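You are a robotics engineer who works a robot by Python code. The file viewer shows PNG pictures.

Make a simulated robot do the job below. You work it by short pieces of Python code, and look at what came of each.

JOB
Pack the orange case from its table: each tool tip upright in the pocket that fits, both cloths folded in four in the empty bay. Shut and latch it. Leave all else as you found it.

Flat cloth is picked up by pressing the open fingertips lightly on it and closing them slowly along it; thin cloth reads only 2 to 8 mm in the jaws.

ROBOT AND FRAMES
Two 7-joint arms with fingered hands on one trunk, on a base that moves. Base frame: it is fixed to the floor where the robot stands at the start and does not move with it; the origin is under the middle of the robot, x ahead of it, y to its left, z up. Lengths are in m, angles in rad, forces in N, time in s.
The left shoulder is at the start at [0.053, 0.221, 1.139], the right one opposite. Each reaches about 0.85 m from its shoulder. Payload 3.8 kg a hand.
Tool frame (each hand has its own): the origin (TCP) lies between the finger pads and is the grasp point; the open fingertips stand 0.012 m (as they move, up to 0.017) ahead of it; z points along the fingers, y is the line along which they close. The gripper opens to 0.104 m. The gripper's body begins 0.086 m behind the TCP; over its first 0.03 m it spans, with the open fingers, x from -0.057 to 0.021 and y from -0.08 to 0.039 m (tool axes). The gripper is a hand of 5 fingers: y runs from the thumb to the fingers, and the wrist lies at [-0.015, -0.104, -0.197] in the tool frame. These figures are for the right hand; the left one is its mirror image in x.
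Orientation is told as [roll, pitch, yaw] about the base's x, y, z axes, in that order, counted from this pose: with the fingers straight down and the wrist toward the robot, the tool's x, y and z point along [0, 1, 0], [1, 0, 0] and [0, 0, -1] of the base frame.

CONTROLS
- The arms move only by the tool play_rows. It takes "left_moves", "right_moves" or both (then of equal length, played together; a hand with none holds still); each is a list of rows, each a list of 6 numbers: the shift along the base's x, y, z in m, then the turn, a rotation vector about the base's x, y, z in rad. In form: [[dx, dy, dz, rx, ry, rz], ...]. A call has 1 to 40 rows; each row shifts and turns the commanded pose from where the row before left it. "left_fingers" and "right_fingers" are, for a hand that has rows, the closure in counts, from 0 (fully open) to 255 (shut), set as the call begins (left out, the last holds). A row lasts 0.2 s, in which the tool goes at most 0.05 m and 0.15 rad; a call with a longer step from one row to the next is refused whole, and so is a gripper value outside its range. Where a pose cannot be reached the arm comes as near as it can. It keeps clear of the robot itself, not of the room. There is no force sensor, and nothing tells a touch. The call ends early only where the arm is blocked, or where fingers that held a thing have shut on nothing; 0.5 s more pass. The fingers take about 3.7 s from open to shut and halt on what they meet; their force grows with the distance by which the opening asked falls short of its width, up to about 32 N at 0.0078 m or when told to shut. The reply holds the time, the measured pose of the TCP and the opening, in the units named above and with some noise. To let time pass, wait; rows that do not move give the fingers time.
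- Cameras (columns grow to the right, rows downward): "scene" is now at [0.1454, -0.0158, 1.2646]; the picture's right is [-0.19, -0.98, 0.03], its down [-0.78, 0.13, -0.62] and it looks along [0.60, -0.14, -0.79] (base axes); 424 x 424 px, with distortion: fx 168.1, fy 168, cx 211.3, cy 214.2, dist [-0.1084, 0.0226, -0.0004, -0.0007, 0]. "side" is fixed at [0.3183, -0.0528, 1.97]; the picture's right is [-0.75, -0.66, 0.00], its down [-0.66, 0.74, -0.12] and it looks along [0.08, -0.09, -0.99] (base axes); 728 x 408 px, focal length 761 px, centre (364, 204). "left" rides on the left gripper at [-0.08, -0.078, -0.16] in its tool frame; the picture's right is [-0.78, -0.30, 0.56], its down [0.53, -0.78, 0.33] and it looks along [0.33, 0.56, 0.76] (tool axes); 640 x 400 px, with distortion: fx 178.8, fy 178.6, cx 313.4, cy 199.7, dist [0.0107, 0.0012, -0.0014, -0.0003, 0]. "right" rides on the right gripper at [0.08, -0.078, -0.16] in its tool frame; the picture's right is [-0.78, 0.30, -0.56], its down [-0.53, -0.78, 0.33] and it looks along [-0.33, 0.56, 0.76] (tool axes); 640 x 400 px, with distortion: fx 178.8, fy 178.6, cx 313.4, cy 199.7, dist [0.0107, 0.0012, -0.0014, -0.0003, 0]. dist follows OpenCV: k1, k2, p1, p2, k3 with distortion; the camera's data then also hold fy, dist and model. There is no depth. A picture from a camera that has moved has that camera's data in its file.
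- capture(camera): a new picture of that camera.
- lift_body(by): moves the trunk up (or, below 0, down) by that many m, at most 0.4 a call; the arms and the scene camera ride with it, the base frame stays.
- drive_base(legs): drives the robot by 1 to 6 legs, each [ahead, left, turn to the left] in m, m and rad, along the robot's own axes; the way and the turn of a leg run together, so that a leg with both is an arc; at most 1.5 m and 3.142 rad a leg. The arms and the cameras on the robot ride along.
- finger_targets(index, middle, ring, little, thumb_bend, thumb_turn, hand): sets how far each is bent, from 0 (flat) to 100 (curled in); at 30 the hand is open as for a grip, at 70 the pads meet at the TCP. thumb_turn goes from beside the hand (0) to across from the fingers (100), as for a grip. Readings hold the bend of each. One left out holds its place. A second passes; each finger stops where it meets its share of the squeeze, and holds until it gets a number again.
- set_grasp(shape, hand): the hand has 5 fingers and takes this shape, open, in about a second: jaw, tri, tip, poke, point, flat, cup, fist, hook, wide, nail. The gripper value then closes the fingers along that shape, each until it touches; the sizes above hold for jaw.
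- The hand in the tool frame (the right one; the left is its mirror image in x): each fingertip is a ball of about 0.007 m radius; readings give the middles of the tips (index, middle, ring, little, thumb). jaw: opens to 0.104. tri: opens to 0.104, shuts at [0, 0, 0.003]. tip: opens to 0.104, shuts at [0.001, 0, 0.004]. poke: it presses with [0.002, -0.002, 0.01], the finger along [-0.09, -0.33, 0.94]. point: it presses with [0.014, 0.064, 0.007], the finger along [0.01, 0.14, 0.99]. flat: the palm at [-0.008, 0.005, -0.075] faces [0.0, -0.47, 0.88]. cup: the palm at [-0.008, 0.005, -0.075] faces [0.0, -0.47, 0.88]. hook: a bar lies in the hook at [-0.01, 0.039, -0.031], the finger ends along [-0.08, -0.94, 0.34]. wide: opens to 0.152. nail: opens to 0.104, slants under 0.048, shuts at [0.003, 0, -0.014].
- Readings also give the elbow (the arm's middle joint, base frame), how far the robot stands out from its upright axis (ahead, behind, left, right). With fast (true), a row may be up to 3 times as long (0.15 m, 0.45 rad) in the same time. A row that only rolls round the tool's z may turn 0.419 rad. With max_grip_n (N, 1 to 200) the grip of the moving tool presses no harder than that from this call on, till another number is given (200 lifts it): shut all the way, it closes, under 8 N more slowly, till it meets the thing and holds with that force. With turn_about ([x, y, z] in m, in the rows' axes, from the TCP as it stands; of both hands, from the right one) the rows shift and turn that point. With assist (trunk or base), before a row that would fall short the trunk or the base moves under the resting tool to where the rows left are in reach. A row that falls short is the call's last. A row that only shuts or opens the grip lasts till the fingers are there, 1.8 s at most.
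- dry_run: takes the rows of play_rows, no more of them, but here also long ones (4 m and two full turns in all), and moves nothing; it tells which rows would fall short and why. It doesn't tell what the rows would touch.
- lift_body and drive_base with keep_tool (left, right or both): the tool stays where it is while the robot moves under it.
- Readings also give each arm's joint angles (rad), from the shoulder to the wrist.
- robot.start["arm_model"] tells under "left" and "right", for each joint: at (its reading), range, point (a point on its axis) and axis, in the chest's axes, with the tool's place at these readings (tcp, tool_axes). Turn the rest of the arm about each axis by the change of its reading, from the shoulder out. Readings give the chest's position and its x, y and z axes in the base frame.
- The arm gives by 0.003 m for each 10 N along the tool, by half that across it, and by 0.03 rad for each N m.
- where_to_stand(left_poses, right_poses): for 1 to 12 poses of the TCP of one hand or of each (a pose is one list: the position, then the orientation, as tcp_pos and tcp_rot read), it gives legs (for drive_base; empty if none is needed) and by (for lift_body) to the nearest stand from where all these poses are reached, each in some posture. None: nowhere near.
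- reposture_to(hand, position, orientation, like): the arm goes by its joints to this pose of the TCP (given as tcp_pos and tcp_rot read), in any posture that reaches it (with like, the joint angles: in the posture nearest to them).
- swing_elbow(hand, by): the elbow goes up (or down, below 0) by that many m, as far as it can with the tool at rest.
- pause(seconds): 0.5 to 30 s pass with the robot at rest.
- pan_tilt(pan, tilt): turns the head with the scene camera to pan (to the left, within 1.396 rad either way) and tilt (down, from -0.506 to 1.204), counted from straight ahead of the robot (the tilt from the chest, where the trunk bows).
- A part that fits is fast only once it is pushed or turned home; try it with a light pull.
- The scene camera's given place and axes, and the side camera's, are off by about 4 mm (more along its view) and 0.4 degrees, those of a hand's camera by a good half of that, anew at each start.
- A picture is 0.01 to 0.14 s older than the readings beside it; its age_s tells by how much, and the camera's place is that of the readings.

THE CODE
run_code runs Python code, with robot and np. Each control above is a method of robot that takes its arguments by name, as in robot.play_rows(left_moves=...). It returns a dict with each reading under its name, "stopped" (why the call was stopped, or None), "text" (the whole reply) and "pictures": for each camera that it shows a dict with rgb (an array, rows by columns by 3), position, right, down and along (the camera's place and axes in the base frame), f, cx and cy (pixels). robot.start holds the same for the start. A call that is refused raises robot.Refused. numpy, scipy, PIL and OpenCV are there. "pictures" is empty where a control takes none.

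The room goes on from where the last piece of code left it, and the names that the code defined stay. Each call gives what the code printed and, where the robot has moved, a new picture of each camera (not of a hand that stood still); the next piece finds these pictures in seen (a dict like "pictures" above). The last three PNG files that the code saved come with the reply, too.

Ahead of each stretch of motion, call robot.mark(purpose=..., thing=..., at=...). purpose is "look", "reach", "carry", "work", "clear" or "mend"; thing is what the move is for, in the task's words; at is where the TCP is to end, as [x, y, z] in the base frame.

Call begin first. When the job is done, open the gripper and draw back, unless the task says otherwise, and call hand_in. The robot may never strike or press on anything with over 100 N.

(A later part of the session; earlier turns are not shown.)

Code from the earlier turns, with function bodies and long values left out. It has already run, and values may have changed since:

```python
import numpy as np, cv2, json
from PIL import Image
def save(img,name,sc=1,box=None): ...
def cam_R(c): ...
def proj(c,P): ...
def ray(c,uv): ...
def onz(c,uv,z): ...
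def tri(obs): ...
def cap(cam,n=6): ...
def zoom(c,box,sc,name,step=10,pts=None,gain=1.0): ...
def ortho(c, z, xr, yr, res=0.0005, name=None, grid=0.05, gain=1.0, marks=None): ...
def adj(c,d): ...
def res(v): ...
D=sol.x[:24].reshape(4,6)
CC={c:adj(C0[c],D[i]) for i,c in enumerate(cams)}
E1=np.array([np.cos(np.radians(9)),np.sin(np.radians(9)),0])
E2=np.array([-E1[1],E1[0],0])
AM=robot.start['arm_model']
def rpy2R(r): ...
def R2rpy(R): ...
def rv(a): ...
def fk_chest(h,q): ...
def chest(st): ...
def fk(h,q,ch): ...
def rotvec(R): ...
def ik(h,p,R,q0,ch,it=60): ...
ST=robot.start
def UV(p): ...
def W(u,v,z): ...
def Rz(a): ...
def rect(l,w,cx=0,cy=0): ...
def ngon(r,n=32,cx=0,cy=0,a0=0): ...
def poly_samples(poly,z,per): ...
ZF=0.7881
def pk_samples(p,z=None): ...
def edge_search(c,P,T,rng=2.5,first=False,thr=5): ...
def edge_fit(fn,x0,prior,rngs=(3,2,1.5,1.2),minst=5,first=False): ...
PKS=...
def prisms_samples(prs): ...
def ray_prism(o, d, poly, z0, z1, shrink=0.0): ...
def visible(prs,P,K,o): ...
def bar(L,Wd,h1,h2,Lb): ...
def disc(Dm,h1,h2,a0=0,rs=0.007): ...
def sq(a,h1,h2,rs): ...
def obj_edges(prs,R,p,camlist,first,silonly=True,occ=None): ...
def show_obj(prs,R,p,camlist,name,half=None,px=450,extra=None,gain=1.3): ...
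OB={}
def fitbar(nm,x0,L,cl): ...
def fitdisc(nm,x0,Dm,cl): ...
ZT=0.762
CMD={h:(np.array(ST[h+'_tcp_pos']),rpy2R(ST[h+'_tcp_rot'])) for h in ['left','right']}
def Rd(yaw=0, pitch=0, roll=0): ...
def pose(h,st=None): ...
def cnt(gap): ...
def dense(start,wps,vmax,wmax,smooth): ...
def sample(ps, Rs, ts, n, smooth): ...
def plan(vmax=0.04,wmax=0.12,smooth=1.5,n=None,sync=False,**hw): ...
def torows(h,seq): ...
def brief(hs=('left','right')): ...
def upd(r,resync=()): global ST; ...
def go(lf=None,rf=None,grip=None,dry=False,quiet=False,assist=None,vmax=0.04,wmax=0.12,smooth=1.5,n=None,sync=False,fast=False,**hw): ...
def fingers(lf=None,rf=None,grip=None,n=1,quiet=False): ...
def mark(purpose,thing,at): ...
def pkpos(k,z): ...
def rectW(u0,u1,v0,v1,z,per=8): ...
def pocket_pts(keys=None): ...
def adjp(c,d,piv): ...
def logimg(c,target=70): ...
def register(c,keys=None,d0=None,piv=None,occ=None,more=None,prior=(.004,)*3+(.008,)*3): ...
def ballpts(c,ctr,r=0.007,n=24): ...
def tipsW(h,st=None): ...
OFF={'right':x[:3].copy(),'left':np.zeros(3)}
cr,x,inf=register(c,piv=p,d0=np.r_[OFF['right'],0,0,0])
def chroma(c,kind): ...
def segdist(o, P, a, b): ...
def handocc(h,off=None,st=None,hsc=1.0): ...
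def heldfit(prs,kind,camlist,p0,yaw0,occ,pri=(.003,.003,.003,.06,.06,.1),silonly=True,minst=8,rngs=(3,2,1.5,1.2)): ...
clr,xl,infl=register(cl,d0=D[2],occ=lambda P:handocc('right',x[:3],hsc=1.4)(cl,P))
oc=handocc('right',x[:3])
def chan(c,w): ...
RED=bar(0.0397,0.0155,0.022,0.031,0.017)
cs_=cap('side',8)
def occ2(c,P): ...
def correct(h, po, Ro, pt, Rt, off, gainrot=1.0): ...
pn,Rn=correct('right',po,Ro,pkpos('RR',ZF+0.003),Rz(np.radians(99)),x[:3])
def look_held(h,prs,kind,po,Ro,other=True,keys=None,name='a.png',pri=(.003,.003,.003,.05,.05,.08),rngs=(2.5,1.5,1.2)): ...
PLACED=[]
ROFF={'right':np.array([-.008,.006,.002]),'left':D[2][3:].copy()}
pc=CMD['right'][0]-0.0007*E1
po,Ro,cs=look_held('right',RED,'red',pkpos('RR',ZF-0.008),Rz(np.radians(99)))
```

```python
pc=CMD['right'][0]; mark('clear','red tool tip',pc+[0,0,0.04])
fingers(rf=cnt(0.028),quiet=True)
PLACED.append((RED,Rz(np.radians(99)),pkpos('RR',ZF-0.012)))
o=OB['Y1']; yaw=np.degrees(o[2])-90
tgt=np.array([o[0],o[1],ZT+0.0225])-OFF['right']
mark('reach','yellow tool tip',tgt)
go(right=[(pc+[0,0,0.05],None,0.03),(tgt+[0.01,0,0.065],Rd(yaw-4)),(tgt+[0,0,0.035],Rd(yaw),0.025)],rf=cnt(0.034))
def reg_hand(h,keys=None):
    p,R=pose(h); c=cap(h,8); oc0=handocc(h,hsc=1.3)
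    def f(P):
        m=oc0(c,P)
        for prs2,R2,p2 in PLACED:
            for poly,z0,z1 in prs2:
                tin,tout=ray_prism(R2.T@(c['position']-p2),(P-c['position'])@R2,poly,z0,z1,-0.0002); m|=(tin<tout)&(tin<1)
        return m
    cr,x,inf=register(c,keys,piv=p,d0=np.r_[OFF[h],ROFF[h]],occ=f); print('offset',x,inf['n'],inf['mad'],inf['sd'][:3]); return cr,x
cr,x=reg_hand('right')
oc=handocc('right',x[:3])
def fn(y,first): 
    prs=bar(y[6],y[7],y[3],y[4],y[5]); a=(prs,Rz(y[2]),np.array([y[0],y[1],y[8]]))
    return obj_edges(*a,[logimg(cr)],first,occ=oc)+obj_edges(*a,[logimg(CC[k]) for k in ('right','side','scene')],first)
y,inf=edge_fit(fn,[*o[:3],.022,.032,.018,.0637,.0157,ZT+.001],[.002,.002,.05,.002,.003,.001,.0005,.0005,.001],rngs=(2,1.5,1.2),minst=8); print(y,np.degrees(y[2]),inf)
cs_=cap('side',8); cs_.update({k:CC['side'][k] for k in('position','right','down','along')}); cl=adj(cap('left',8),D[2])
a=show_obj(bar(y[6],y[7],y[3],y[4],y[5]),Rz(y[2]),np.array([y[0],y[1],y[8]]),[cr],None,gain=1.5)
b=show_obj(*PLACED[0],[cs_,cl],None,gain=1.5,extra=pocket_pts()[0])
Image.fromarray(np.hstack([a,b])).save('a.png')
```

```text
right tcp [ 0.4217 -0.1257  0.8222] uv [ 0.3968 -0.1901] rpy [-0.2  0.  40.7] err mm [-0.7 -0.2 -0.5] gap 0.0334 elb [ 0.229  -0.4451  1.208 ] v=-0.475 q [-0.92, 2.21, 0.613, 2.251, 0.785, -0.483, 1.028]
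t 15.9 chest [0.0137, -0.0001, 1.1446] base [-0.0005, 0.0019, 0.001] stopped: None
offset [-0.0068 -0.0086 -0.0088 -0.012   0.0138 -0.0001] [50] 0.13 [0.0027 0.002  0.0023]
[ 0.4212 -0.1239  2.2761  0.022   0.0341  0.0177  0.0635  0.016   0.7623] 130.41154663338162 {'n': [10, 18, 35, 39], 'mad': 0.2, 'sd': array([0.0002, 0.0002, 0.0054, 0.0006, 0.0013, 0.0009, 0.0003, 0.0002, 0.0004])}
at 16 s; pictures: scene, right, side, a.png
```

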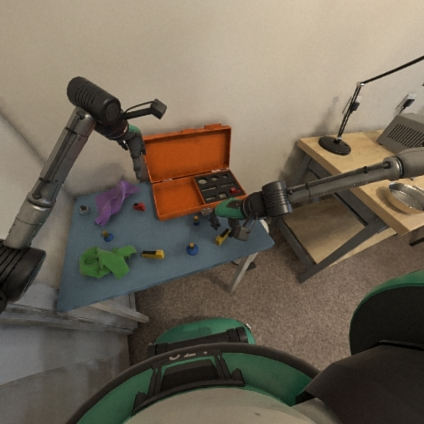

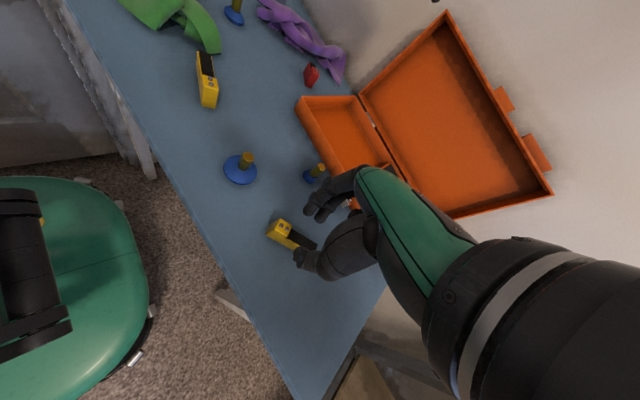

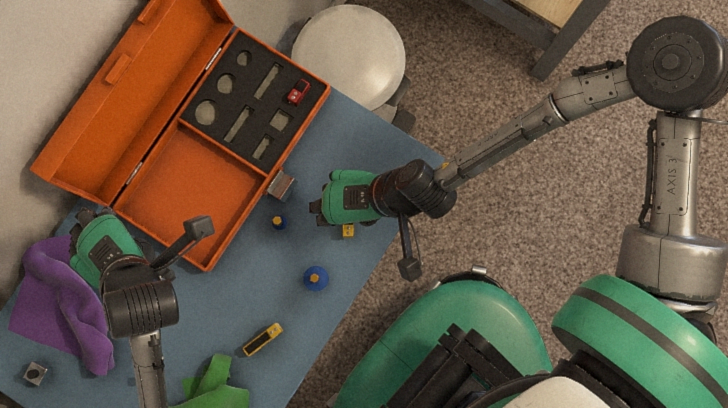

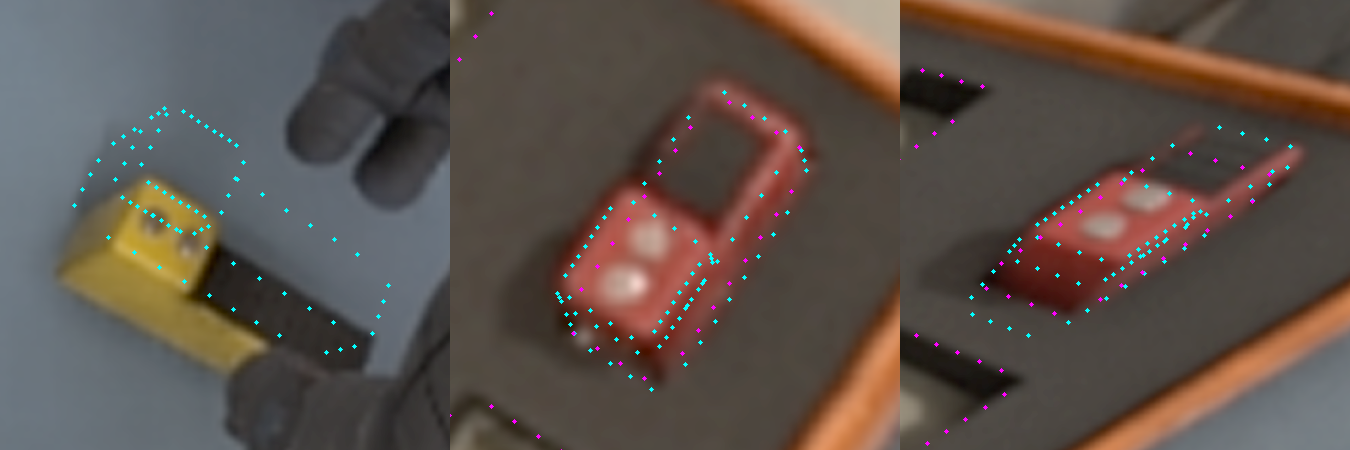

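```python
YEL=bar(0.0637,0.0157,0.022,0.033,0.0175)
def cup(Dm,a0=0): return [(ngon(Dm/2,28),0,0.003),(ngon(0.0068,6,a0=a0),0.012,0.0395)]
ONT={'Y1':(YEL,Rz(OB['Y1'][2]),np.array([.4212,-.1239,ZT+.0005])),'Y2':(YEL,Rz(OB['Y2'][2]),np.array([*OB['Y2'][:2],ZT+.0005])),
 'S':(cup(.024),Rz(OB['S'][2]),np.array([*OB['S'][:2],ZT+.0005])),'L':(cup(.04),Rz(np.radians(35)),np.array([*OB['L'][:2],ZT+.0005])),'M':(cup(.032),Rz(0),np.array([*OB['M'][:2],ZT+.0005]))}
def reg_obj(h,keys,c=None,name='a.png',pri=(.003,)*3+(.004,)*3):
    p,R=pose(h); c=c or cap(h,8); cl=logimg(c); oc=handocc(h); d0=np.r_[OFF[h],ROFF[h]]
    def fn(x,first):
        cc=adjp(cl,x,p); out=[]
        for k in keys: out+=obj_edges(*ONT[k],[cc],first,True,oc)
        return out
    x,inf=edge_fit(fn,d0,pri,rngs=(4,2.5,1.5,1.2),minst=8); print('offset',x,inf['n'],inf['mad'],inf['sd'][:3])
    cr=adjp(c,x,p)
    if name: Image.fromarray(np.hstack([show_obj(*ONT[k],[cr],None,px=350,gain=1.5) for k in keys])).save(name)
    return cr,x
cr,x=reg_obj('right',['Y1','L','S','Y2','M'])
zoom(cr,(90,0,370,130),5,'b.png',gain=1.4); CY1=cr
```

```text
offset [-0.0004  0.0013 -0.0031 -0.009   0.0091  0.0009] [28, 29, 36, 36, 32] 0.24 [0.0002 0.0001 0.0004]
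at 16 s; pictures: a.png, b.png
```

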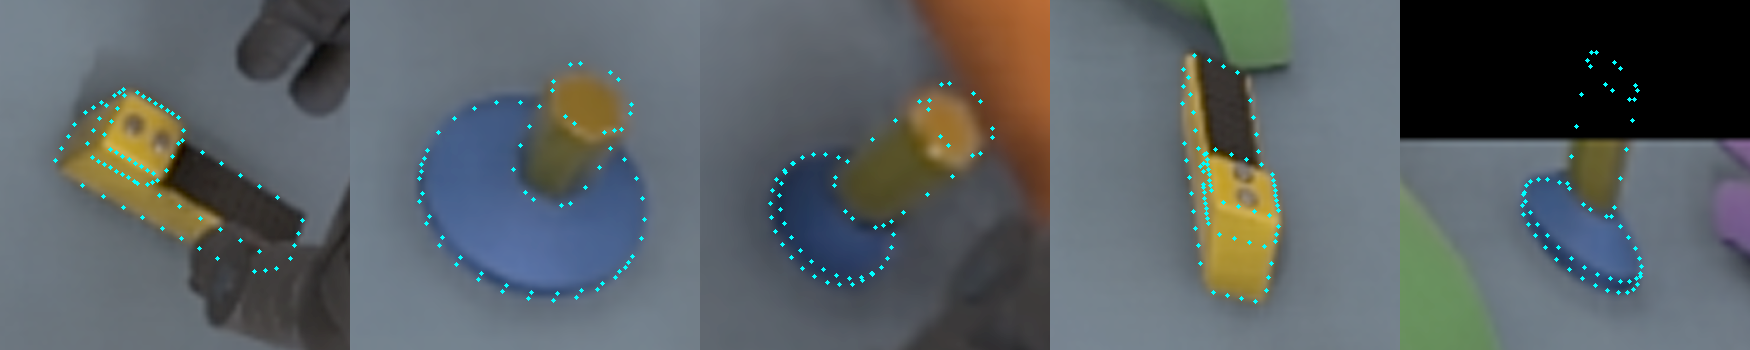

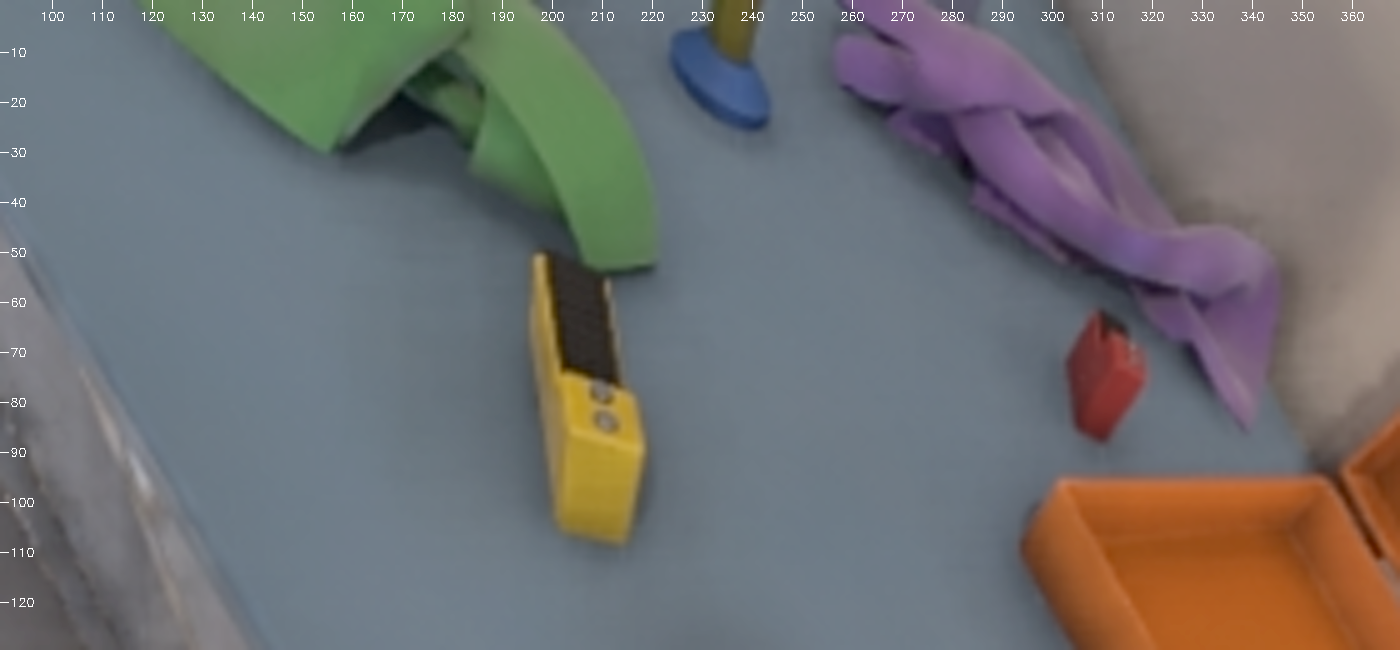

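```python
OFF['right']=x[:3].copy()
def pick(h,key,thing,yaw,dx,hg,pre=0.03,grip=10):
    prs,Ro,po=ONT[key]; R=Rd(yaw)
    tgt=po+[0,0,hg+0.0035]+dx*R[:,0]-OFF[h]; mark('reach',thing,tgt); f={h[0]+'f':cnt(pre)}
    go(**{h:[(tgt+[0,0,0.02],R,0.02),(tgt,R,0.015)]},**f,quiet=True,smooth=1.0)
    r=fingers(**{h[0]+'f':255},grip=grip,n=1)
    g0=r[h+'_finger_gap']
    return (pose(h)[0]+OFF[h]-po), R@np.eye(3)
rel,Rg=pick('right','Y1','yellow tool tip',np.degrees(OB['Y1'][2])-90,0.003,0.018)
```

```text
right gap 0.0123 bend [67.0, 67.0, 98.0, 99.0, 64.0, 100.0] tips [[0.0082, 0.0111, 0.0039], [-0.0097, 0.0117, 0.0029], [-0.0257, -0.0076, -0.0597], [-0.037, -0.0085, -0.0658], [-0.0008, -0.0147, 0.003]] err [-0.1 -0.2  0.2] t 18.8 None
at 19 s; pictures: scene, right, side
```

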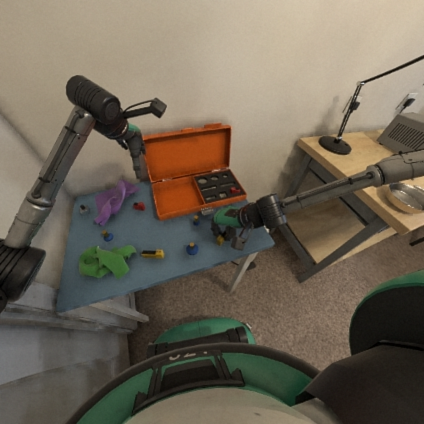

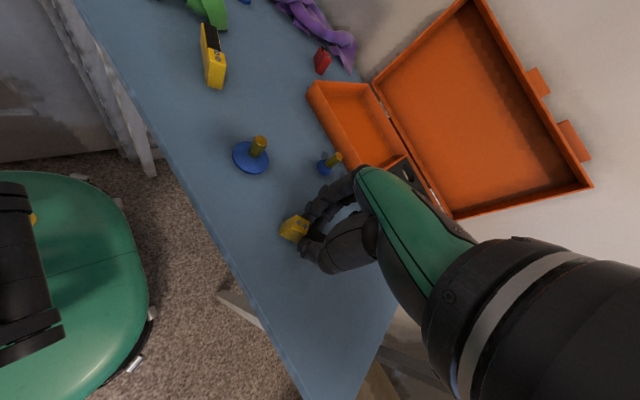

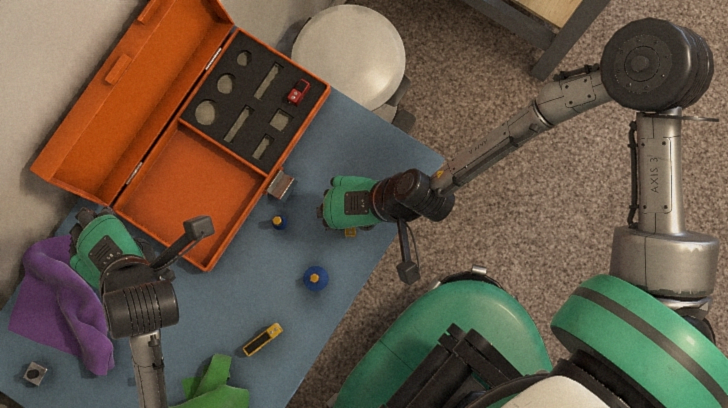

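```python
def carry(h,key,thing,pk,rel,Rg,yaw_obj,hover=0.007,clear=0.822,off=None,via=None):
    prs,Ro,po=ONT[key]; dR=Rz(yaw_obj)@Ro.T; R=dR@Rg; off=OFF[h] if off is None else off
    hov=pkpos(pk,ZF+hover)+dR@rel-off; zc=clear+rel[2]-off[2]; p0=CMD[h][0]
    mark('carry',thing,hov-[0,0,0.016])
    wps=[([p0[0],p0[1],zc-0.005],None,0.03)]+(via or [])+[([hov[0],hov[1],zc+0.004],R),(hov,None,0.015)]
    go(**{h:wps})
    return pkpos(pk,ZF+hover),Rz(yaw_obj)
OFF['right']=np.array([-0.0015,0.0017,-0.0032])
po,Ro=carry('right','Y1','yellow tool tip','LR',rel,Rg,np.radians(99))
po,Ro,cs=look_held('right',YEL,'yellow',po-0.0015*E1,Ro,rngs=(4,2.5,1.5,1.2))
```

```text
right tcp [ 0.6616 -0.1999  0.8266] uv [ 0.6222 -0.3009] rpy [0.  0.1 8.9] err mm [-1.9 -0.9  6.6] gap 0.0117 elb [ 0.306  -0.363   1.1849] v=-0.406 q [-1.161, 2.564, 0.791, 1.354, 1.422, -0.485, 0.841]
t 21.5 chest [0.0134, 0.0001, 1.1447] base [-0.0005, 0.0019, 0.001] stopped: None
offset [-0.0017  0.0022 -0.0035 -0.0144  0.005   0.0023] [152] 0.12
other [-0.0023 -0.0024 -0.0002 -0.0098 -0.0096  0.0049] [158] 0.18
[ 0.6186 -0.3032] 0.8012 [-1.  -0.9  1.8] [23, 24] 0.1 [0.0003 0.0003 0.0008 0.0118 0.0101 0.0089]
[ 0.6187 -0.3036] 0.8018 [-1.9 -1.5  1.9] [24, 26] 0.11 [0.0003 0.0003 0.0006 0.0115 0.0092 0.009 ]
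at 21 s; pictures: scene, right, side, a.png
```

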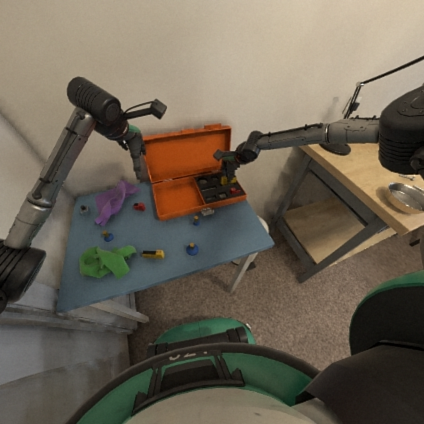

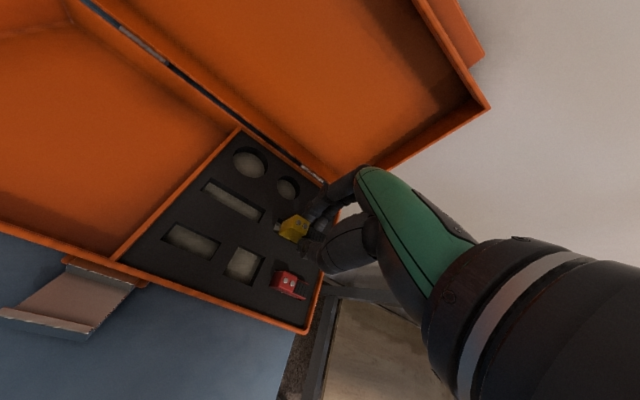

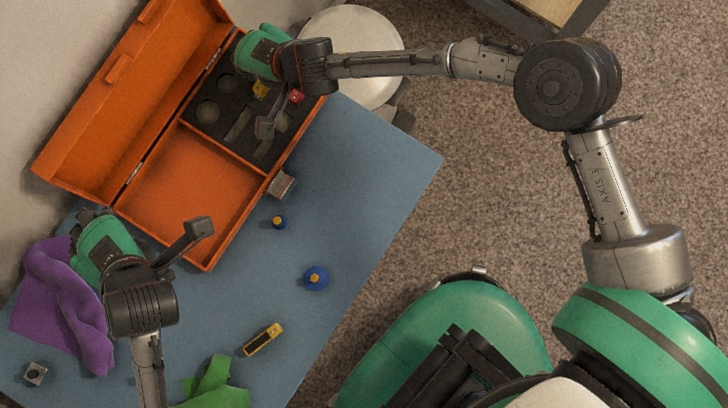

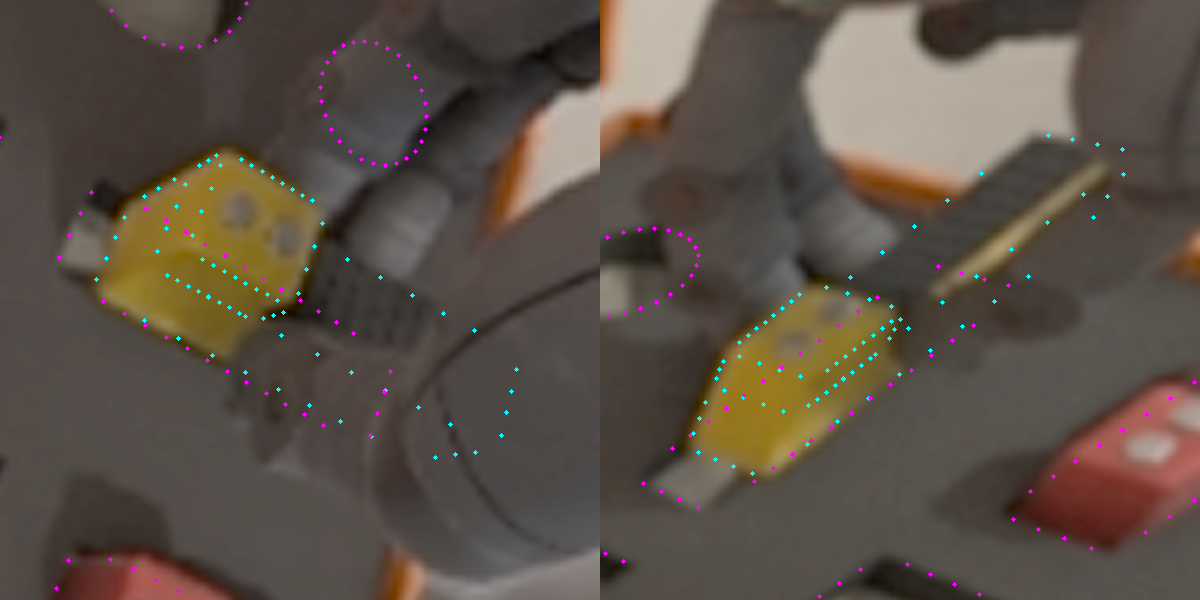

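```python
print([l for l in ST['text'].split('\n') if 'short' in l or 'limit' in l or 'allow' in l])
mark('carry','yellow tool tip',CMD['right'][0]-[0,0,0.016])
r=robot.lift_body(by=-0.06,keep_tool='right'); upd(r,['left','right']); brief(); print(r['chest axes'],r['stands out'],r['trunk travel left (down, up)'])
po,Ro,cs=look_held('right',YEL,'yellow',po,Ro,rngs=(3,2.5,1.5,1.2))
```

```text
['right hand out of reach, approached as far as the arm can: row 12 (row 12: joint 1, 2 at its end (1 is at the shoulder); short by 0.006 m and 0.0 rad)', "right joints allow a turn about the tool's z of: [0.0, 0.0]"]
left tcp [0.5892 0.1017 0.9142] uv [0.5979 0.0083] rpy [0.4 0.  0.3] err mm [0. 0. 0.] gap 0.1036 elb [0.302 0.281 0.894] v=0.230 q [1.049, 0.255, -0.504, 1.838, 0.311, -1.855, 0.565]
right tcp [ 0.6617 -0.2003  0.8276] uv [ 0.6222 -0.3013] rpy [0.  0.  8.9] err mm [0. 0. 0.] gap 0.0117 elb [ 0.3019 -0.3912  1.1519] v=-0.434 q [-0.911, 2.45, 0.824, 1.539, 1.435, -0.618, 0.829]
t 23.1 chest [0.037, -0.0002, 1.0803] base [-0.0005, 0.0019, 0.001] stopped: None
[[0.9729, 0.0, -0.2312], [0.0, 1.0, 0.0001], [0.2312, -0.0001, 0.9729]] [0.71, 0.32, 0.35, 0.47] [-0.157, 0.299]
offset [-0.0012  0.002  -0.0037 -0.0134  0.0046  0.0017] [152] 0.12
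other [-0.001  -0.0014 -0.     -0.0107 -0.0064  0.0058] [159] 0.11
[ 0.6191 -0.3042] 0.8025 [-1.4 -1.2  1.5] [24, 27] 0.11 [0.0003 0.0003 0.0006 0.0115 0.0088 0.0078]
[ 0.6191 -0.3046] 0.8028 [-2.3 -1.5  1.7] [24, 26] 0.12 [0.0003 0.0004 0.0006 0.0129 0.0086 0.0079]
at 23 s; pictures: scene, left, side, a.png
```

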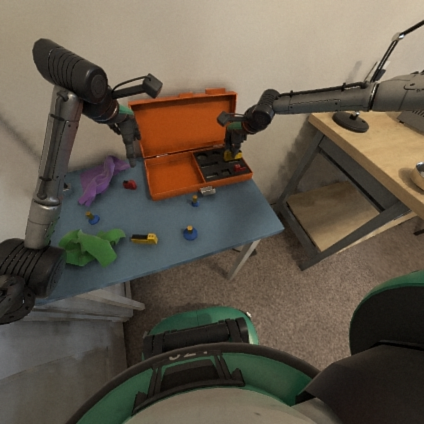

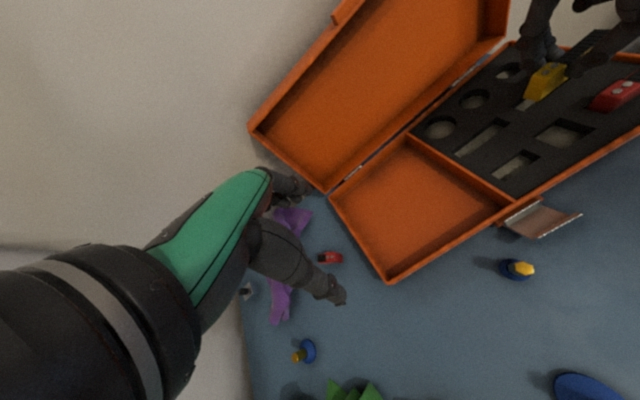

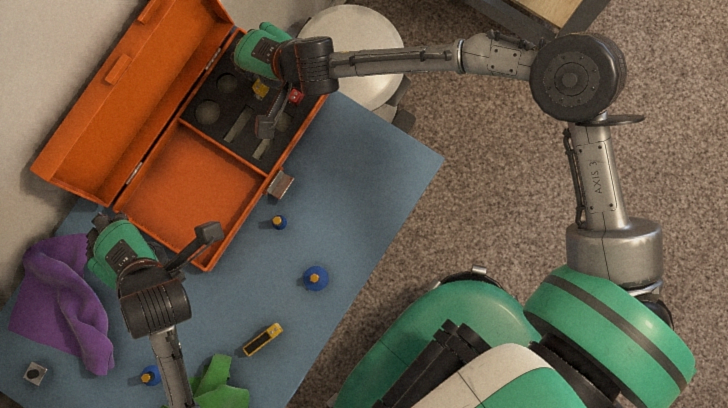

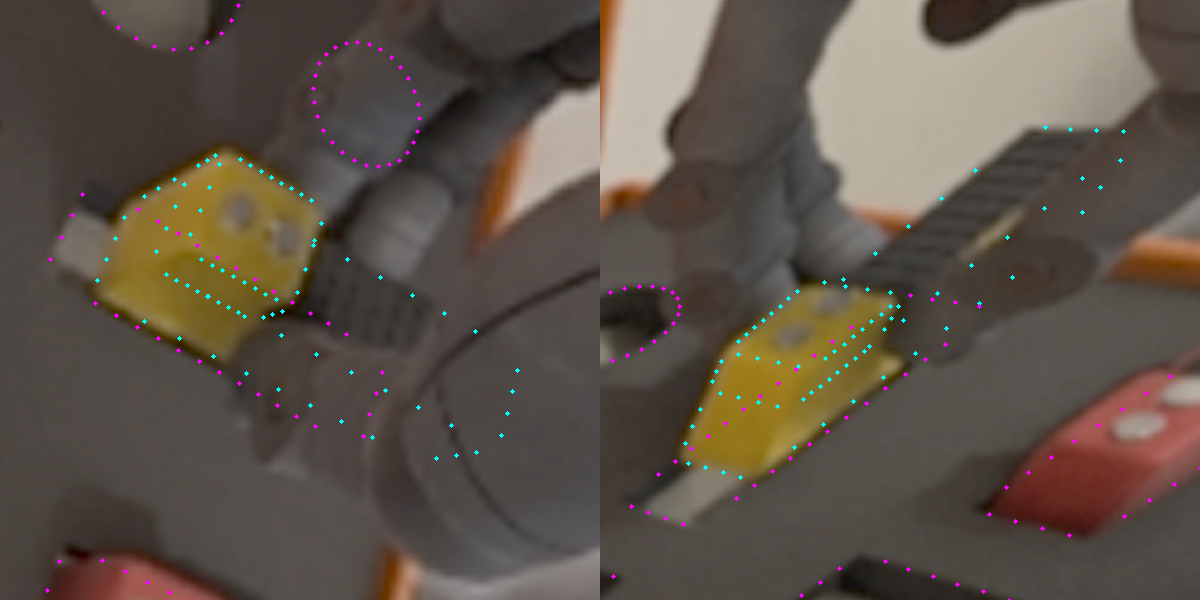

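```python
def square_up(h,po,Ro,pk,yaw_obj,hz=0.003):
    pn,Rn=correct(h,po,Ro,pkpos(pk,ZF+hz),Rz(yaw_obj),OFF[h]); print('corr mm',((pn-CMD[h][0])*1000).round(1),np.degrees(rotvec(Rn@CMD[h][1].T)).round(1))
    go(**{h:[(pn,Rn,0.01)]}); return pkpos(pk,ZF+hz),Rz(yaw_obj)
po,Ro=square_up('right',po,Ro,'LR',np.radians(99))
po,Ro,cs=look_held('right',YEL,'yellow',po,Ro,rngs=(2,1.5,1.2)); print(PKS['LR'])
```

```text
corr mm [  4.2   3.  -11.4] [ 1.9  1.4 -1.6]
right tcp [ 0.666  -0.197   0.8147] uv [ 0.627  -0.2988] rpy [2.  0.8 7.6] err mm [ 0.1  0.3 -1.5] gap 0.0117 elb [ 0.3081 -0.3859  1.144 ] v=-0.429 q [-0.953, 2.468, 0.834, 1.496, 1.47, -0.599, 0.826]
t 24.1 chest [0.0373, -0.0002, 1.0802] base [-0.0005, 0.0019, 0.001] stopped: None
offset [-0.0012  0.0021 -0.0042 -0.0128  0.0037  0.0048] [147] 0.2
other [-0.0008 -0.0012 -0.0003 -0.0112 -0.0061  0.0055] [145] 0.11
[ 0.6238 -0.3006] 0.7893 [ 0.1 -0.1  1.4] [24, 27] 0.14 [0.0003 0.0003 0.0006 0.0126 0.009  0.0092]
[ 0.6235 -0.3006] 0.7898 [-0.2 -0.7  0.7] [24, 27] 0.14 [0.0003 0.0003 0.0006 0.0112 0.0085 0.0103]
(0.6232, -0.3013, 0.018, 0.066)
at 24 s; pictures: scene, right, side, a.png
```

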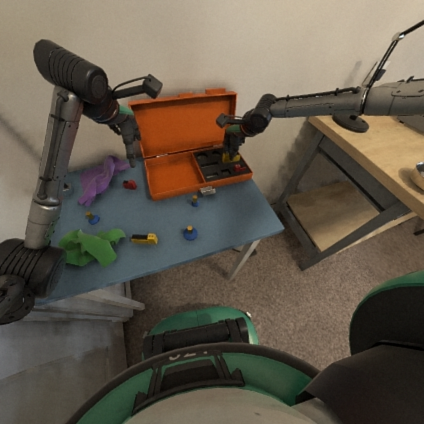

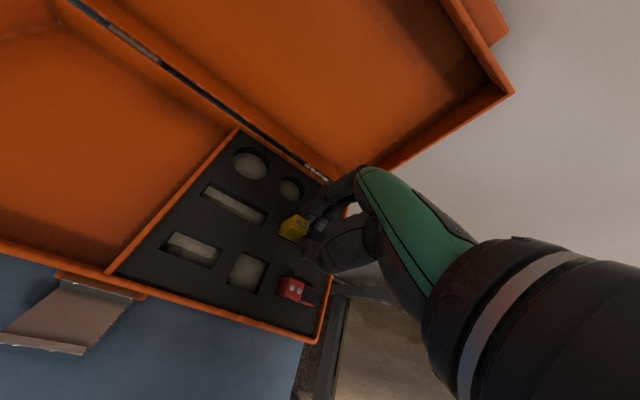

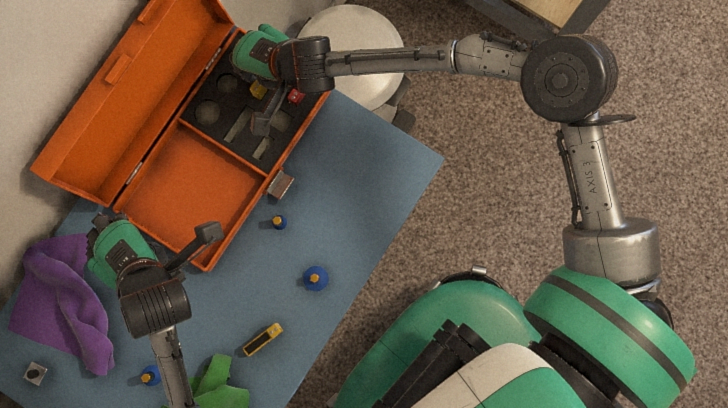

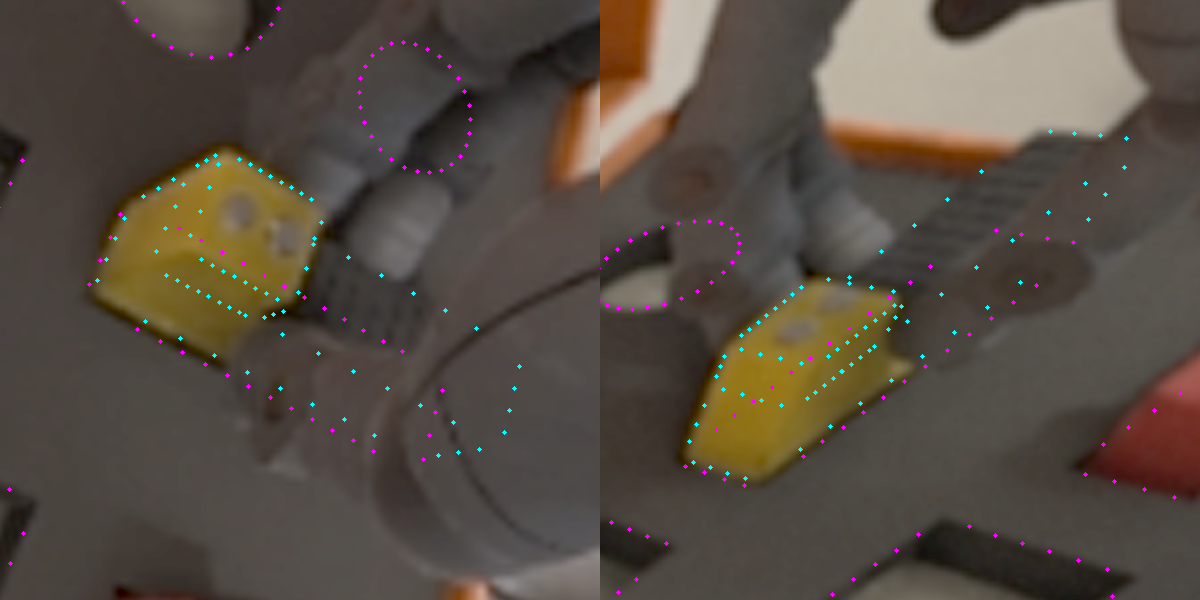

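```python
def insert(h,du,dv,dyaw,depth,piv=None):
    p,R=CMD[h]; pc=p+du*E1+dv*E2; R=Rz(np.radians(dyaw))@R
    go(**{h:[(pc,R,0.004),(pc-[0,0,depth],R,0.004)]},smooth=0.8)
def peek(h,name='a.png',other=True,pk=None):
    ims=[zoom(cap(h,6),(265,185,355,275) if h=='right' else (272,185,362,275),6,name,gain=1.8,step=0)]
    if other:
        o='left' if h=='right' else 'right'; c=cap(o,6); uv=proj(c,pose(h)[0]-[0,0,0.01])[0]; x0=int(np.clip(uv[0]-60,0,520)); y0=int(np.clip(uv[1]-60,0,280))
        ims.append(zoom(c,(x0,y0,x0+120,y0+120),4.5,name,gain=1.8,step=0))
    Image.fromarray(np.hstack(ims)).save(name)
insert('right',-0.0003,-0.0009,-0.8,0.0095); print(ST['right_fingertips']); peek('right')
```

```text
right tcp [ 0.6661 -0.1982  0.8055] uv [ 0.6269 -0.3   ] rpy [2.  0.8 6.8] err mm [ 0.3  0.1 -1.2] gap 0.0106 elb [ 0.3099 -0.3851  1.1408] v=-0.429 q [-0.965, 2.475, 0.822, 1.491, 1.443, -0.586, 0.862]
t 25.4 chest [0.0373, -0.0001, 1.0802] base [-0.0005, 0.0019, 0.001] stopped: None
[[0.0103, 0.0106, 0.0041], [-0.009, 0.0124, 0.004], [-0.0249, -0.0051, -0.0654], [-0.0375, -0.0052, -0.0711], [-0.001, -0.015, 0.0031]]
at 25 s; pictures: scene, right, side, a.png
```

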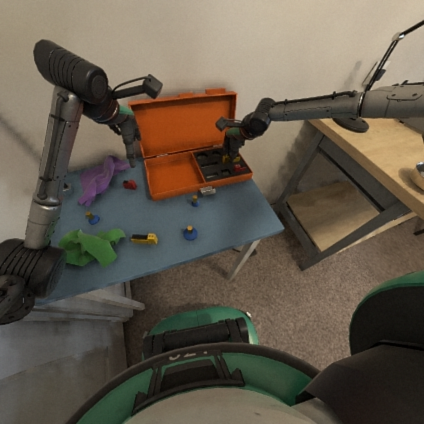

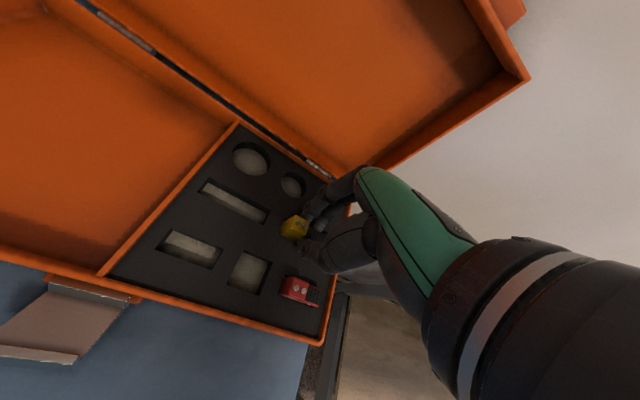

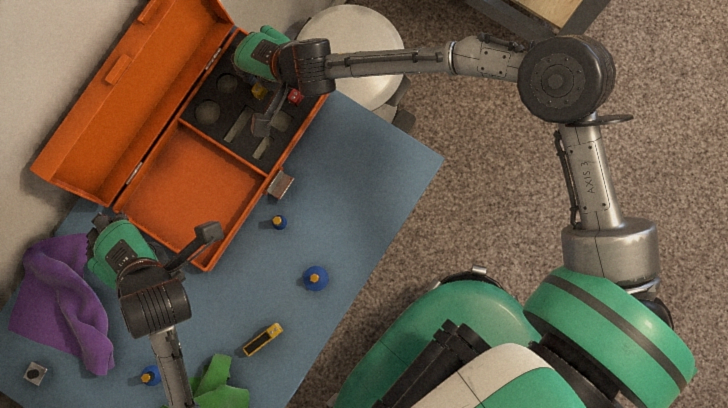

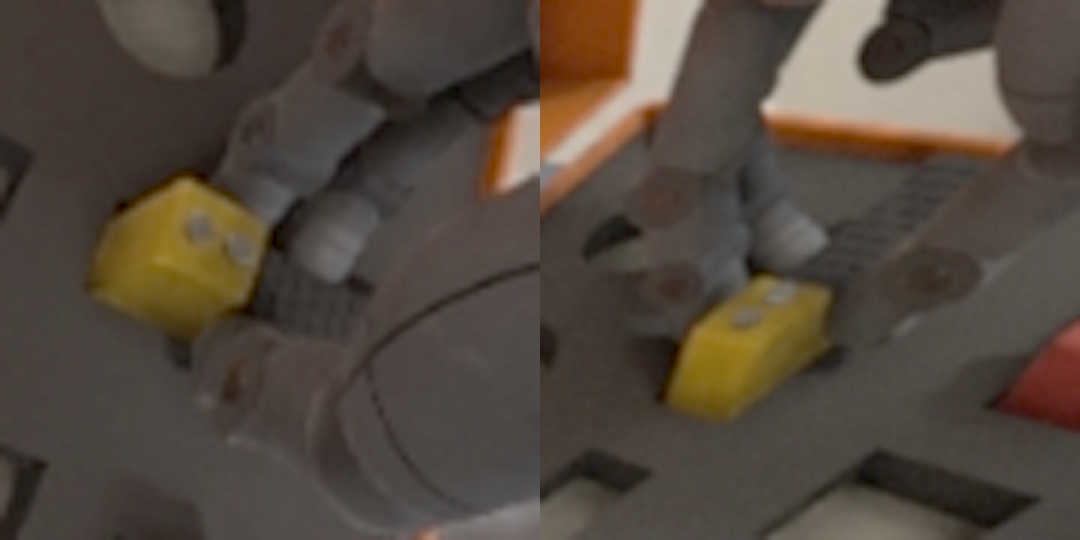

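```python
def all_ik(h,p,R,ch,n=60,seed=0):
    rs=np.random.RandomState(seed); rg=np.array(AM[h]['range']); out=[]
    for i in range(n):
        q,ep,er,pts=ik(h,p,R,rs.uniform(rg[:,0]+.1,rg[:,1]-.1),ch,80)
        if ep<0.001 and er<0.005: out.append((q,pts[3]))
    return out
ch=chest(ST); q0=np.array(ST['right_joint angles'])
pa=np.array([0.56,-0.18,0.89]); qa=q0
for t in np.linspace(0,1,8): qa,ep,er,_=ik('right',CMD['right'][0]*(1-t)+pa*t,Rd(9),qa,ch)
print(qa,ep)
pb=np.array([0.499,-0.045,0.87]); S=all_ik('right',pb,Rd(9),ch,150)
S.sort(key=lambda s:s[1][2])
for q,e in S[::3]:
    path=np.array([fk('right',qa+(q-qa)*t,ch)[0] for t in np.linspace(0,1,21)]); line=pa+np.outer(np.linspace(0,1,21),pb-pa)
    print(q.round(2),e.round(3),'dev %.2f'%np.linalg.norm(path-line,axis=1).max(),path.min(0).round(2),path.max(0).round(2))
```

```text
[-0.618   2.2481  0.7827  2.0093  1.3107 -0.8124  1.0467] 1.9781442134394648e-06
[ 0.61 -0.16 -0.39  2.13 -0.17 -1.9   0.16] [ 0.206 -0.162  0.814] dev 0.36 [ 0.47 -0.47  0.73] [ 0.57 -0.05  0.9 ]
[ 0.86  0.29 -0.65  2.13  0.32 -1.87  0.65] [ 0.263 -0.289  0.855] dev 0.32 [ 0.48 -0.43  0.77] [ 0.56 -0.05  0.9 ]
[ 1.08  0.5  -0.86  2.13  0.55 -1.76  0.9 ] [ 0.288 -0.342  0.908] dev 0.30 [ 0.49 -0.42  0.79] [ 0.56 -0.05  0.9 ]
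[ 1.29  0.63 -1.07  2.13 -2.43  1.64 -2.08] [ 0.302 -0.372  0.96 ] dev 0.24 [ 0.47 -0.31  0.86] [ 0.63 -0.04  1.04]
[ 1.42  0.68 -1.2   2.13  0.78 -1.57  1.13] [ 0.307 -0.383  0.989] dev 0.28 [ 0.5  -0.4   0.82] [ 0.56 -0.05  0.91]
[ 2.04  0.71 -1.82  2.13  1.03 -1.23  1.4 ] [ 0.311 -0.39   1.12 ] dev 0.25 [ 0.5  -0.39  0.85] [ 0.56 -0.05  0.92]
[-0.83  2.52  1.05  2.13 -2.02  1.05 -1.63] [ 0.304 -0.37   1.181] dev 0.20 [ 0.44 -0.18  0.86] [0.62 0.06 1.01]
[ 2.34  0.61 -2.12  2.13 -2.01  1.03 -1.62] [ 0.302 -0.367  1.188] dev 0.29 [ 0.44 -0.38  0.87] [0.62 0.05 1.05]
[ 2.41  0.57 -2.19  2.13  1.16 -0.97  1.56] [ 0.298 -0.358  1.205] dev 0.23 [ 0.49 -0.37  0.87] [ 0.57 -0.01  0.92]
at 25 s; pictures: none, as the robot has not moved
```

```python
pc=CMD['right'][0]; mark('clear','yellow tool tip',pa)
fingers(rf=cnt(0.027),quiet=True)
PLACED.append((YEL,Rz(np.radians(99)),pkpos('LR',ZF-0.012)))
go(right=[(pc+[0,0,0.05],None,0.03),(pa,Rd(9))],rf=cnt(0.034))
mark('reach','small blue tool tip',[0.5,-0.046,0.80])
try:
    r=robot.reposture_to(hand='right',position=[0.5,-0.046,0.865],orientation=[0,0,float(np.radians(9))],like=[1.6,0.71,-1.38,2.13,0.86,-1.47,1.22]); upd(r,['right']); brief(['right']); print(r['text'][:300])
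except robot.Refused as e: print('refused',e)
```

```text
right tcp [ 0.5601 -0.1801  0.8884] uv [ 0.525  -0.2655] rpy [ 0.2 -0.5  8.9] err mm [ 0.1 -0.1 -1.6] gap 0.0326 elb [ 0.2388 -0.4359  1.1881] v=-0.468 q [-0.607, 2.248, 0.764, 2.016, 1.297, -0.796, 1.063]
t 28.5 chest [0.0374, -0.0001, 1.0802] base [-0.0005, 0.0019, 0.001] stopped: None
right tcp [ 0.5001 -0.0462  0.8645] uv [ 0.4867 -0.1239] rpy [0.2 0.1 9. ] err mm [0. 0. 0.] gap 0.0326 elb [ 0.309  -0.3911  1.016 ] v=-0.435 q [1.548, 0.716, -1.339, 2.129, 0.838, -1.489, 1.203]
t 32.8 chest [0.0378, -0.0, 1.0796] base [-0.0005, 0.0019, 0.001] stopped: None
time_s: 32.8
left_tcp_pos: [0.5896, 0.1019, 0.9133]
left_tcp_rot: [0.007, 0.002, 0.005]
left_finger_gap: 0.1036
left_shape: jaw
left_bend: [30.0, 30.0, 30.0, 30.0, 30.0, 97.0]
left_fingertips: [[-0.0064, 0.0579, 0.0032], [0.0111, 0.0594, 0.0044], [0.0275, 0.0604, 0.0006], [0.0432, 0.0571, -0.0187],
at 33 s; pictures: scene, right, side
```

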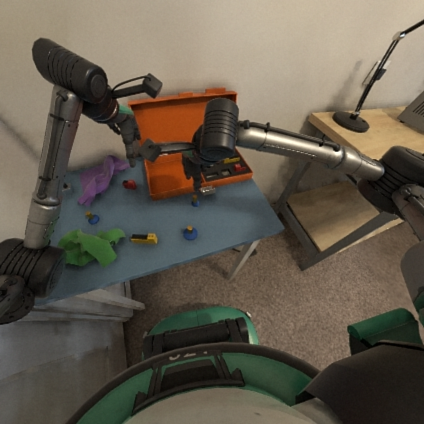

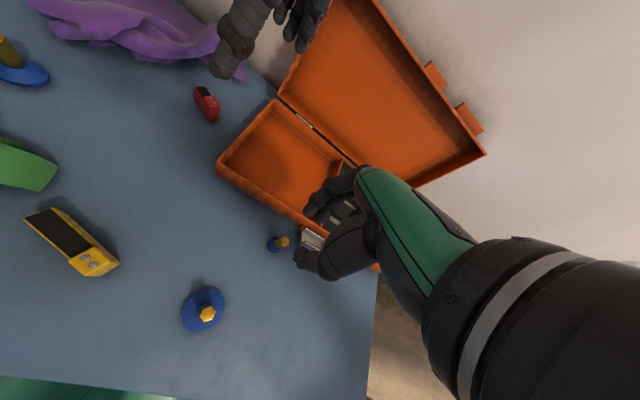

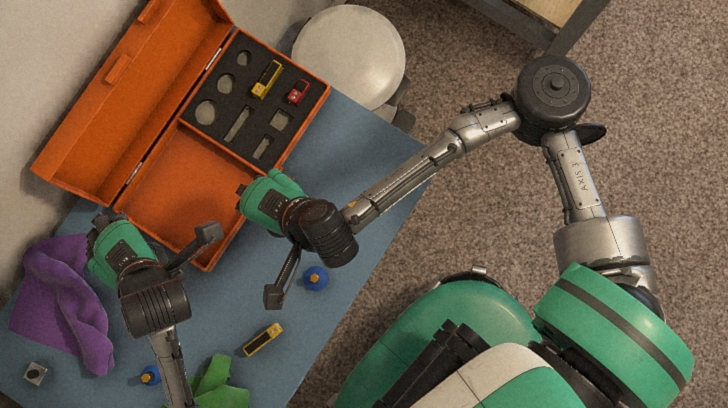

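```python
def sidecap(n=8):
    c=cap('side',n); c.update({k:CC['side'][k] for k in('position','right','down','along')}); return c
cr,x=reg_obj('right',['L','S','Y2','M'],name=None); CS1=cr
cs_=sidecap()
a=np.hstack([show_obj(*ONT[k],[cr],None,px=400,gain=1.5) for k in ['L','S','M']])
b=np.hstack([show_obj(*PLACED[1],[cs_],None,px=400,gain=1.5,extra=pocket_pts()[0]),show_obj(*ONT['M'],[cs_],None,px=400,gain=1.5),show_obj(*ONT['S'],[adjp(cap('left'),np.r_[OFF['left'],ROFF['left']],pose('left')[0])],None,px=400,gain=1.5)])
Image.fromarray(np.vstack([a,b])).save('a.png')
zoom(cr,(0,0,280,200),5,'b.png',gain=1.4);
```

```text
offset [-0.0006  0.0009 -0.0021 -0.0167  0.0063 -0.0021] [34, 38, 33, 22] 0.26 [0.0003 0.0002 0.0004]
at 33 s; pictures: a.png, b.png
```

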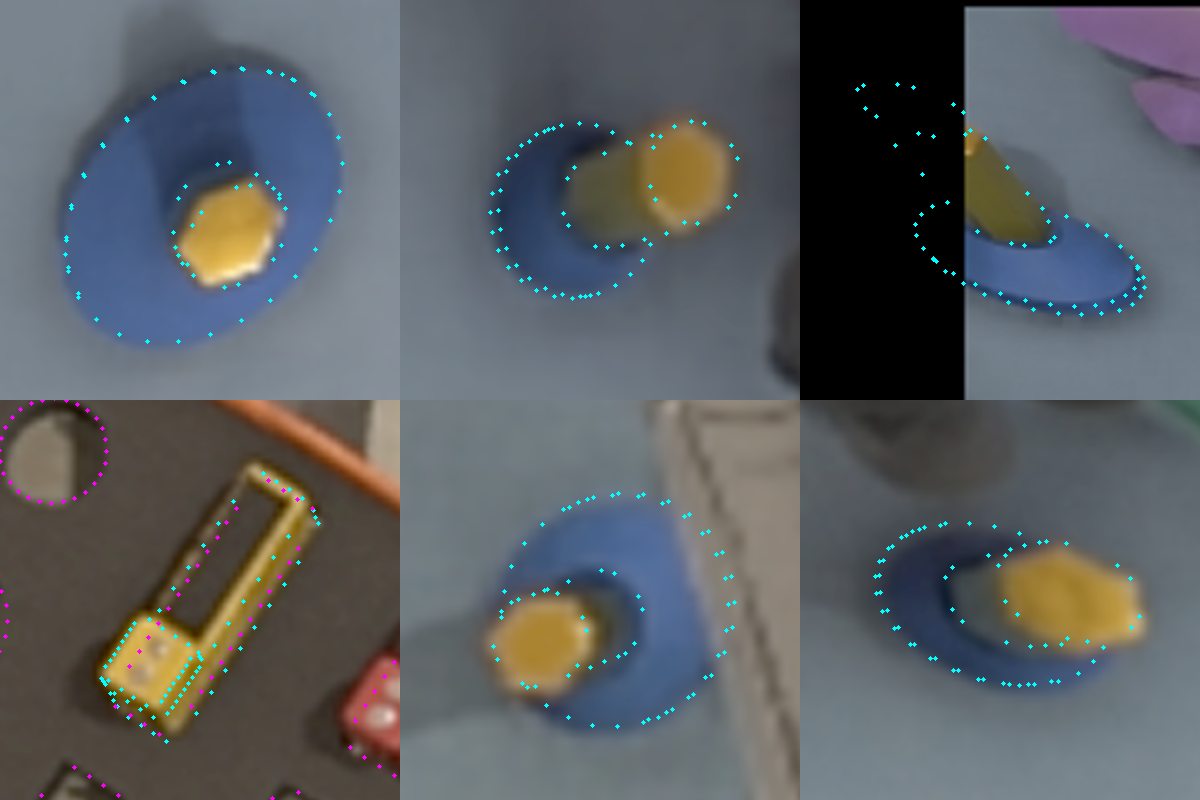

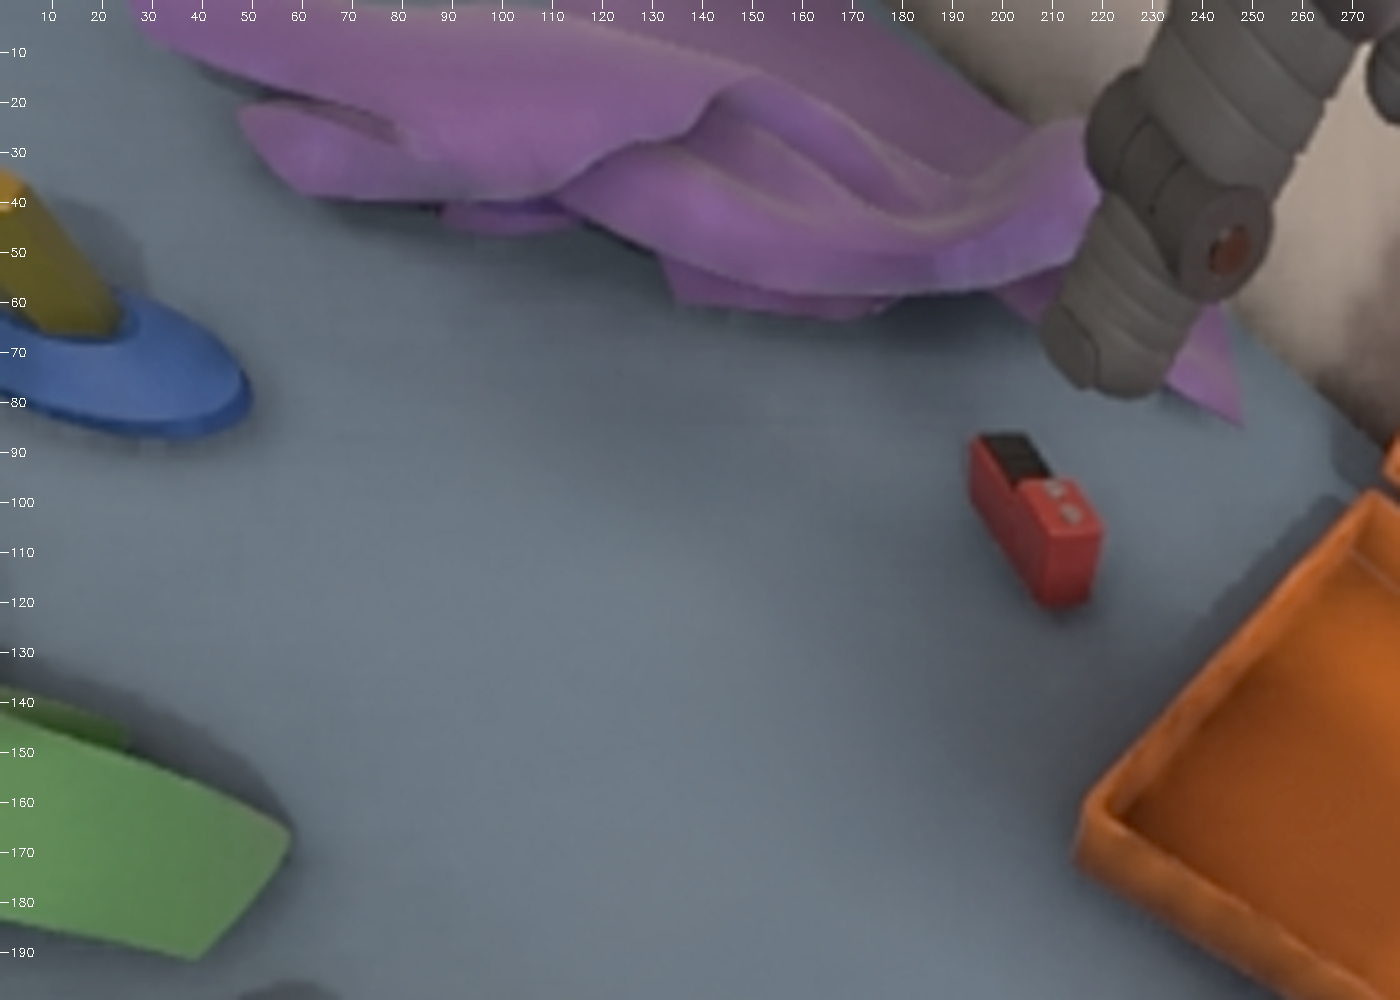

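```python
def cup(Dm,a0=0): return [(ngon(Dm/2,28),0,0.0025),(ngon(0.0066,6,a0=a0),0.012,0.039)]
for k,dm in (('S',.024),('M',.032),('L',.04)): ONT[k]=(cup(dm),)+ONT[k][1:]
OFF['right']=np.array([-0.0006,0.001,-0.0026])
rel,Rg=pick('right','S','small blue tool tip',3,0.0,0.029,pre=0.03,grip=8)
peek('right',other=False)
```

```text
right gap 0.0042 bend [70.0, 67.0, 98.0, 99.0, 68.0, 100.0] tips [[0.0085, 0.0075, 0.0036], [-0.0094, 0.0106, 0.0036], [-0.0239, -0.0072, -0.0598], [-0.0361, -0.0062, -0.0665], [0.0006, -0.0111, 0.0032]] err [ 0.5  0.4 -0.3] t 35.9 None
at 36 s; pictures: scene, right, side, a.png
```

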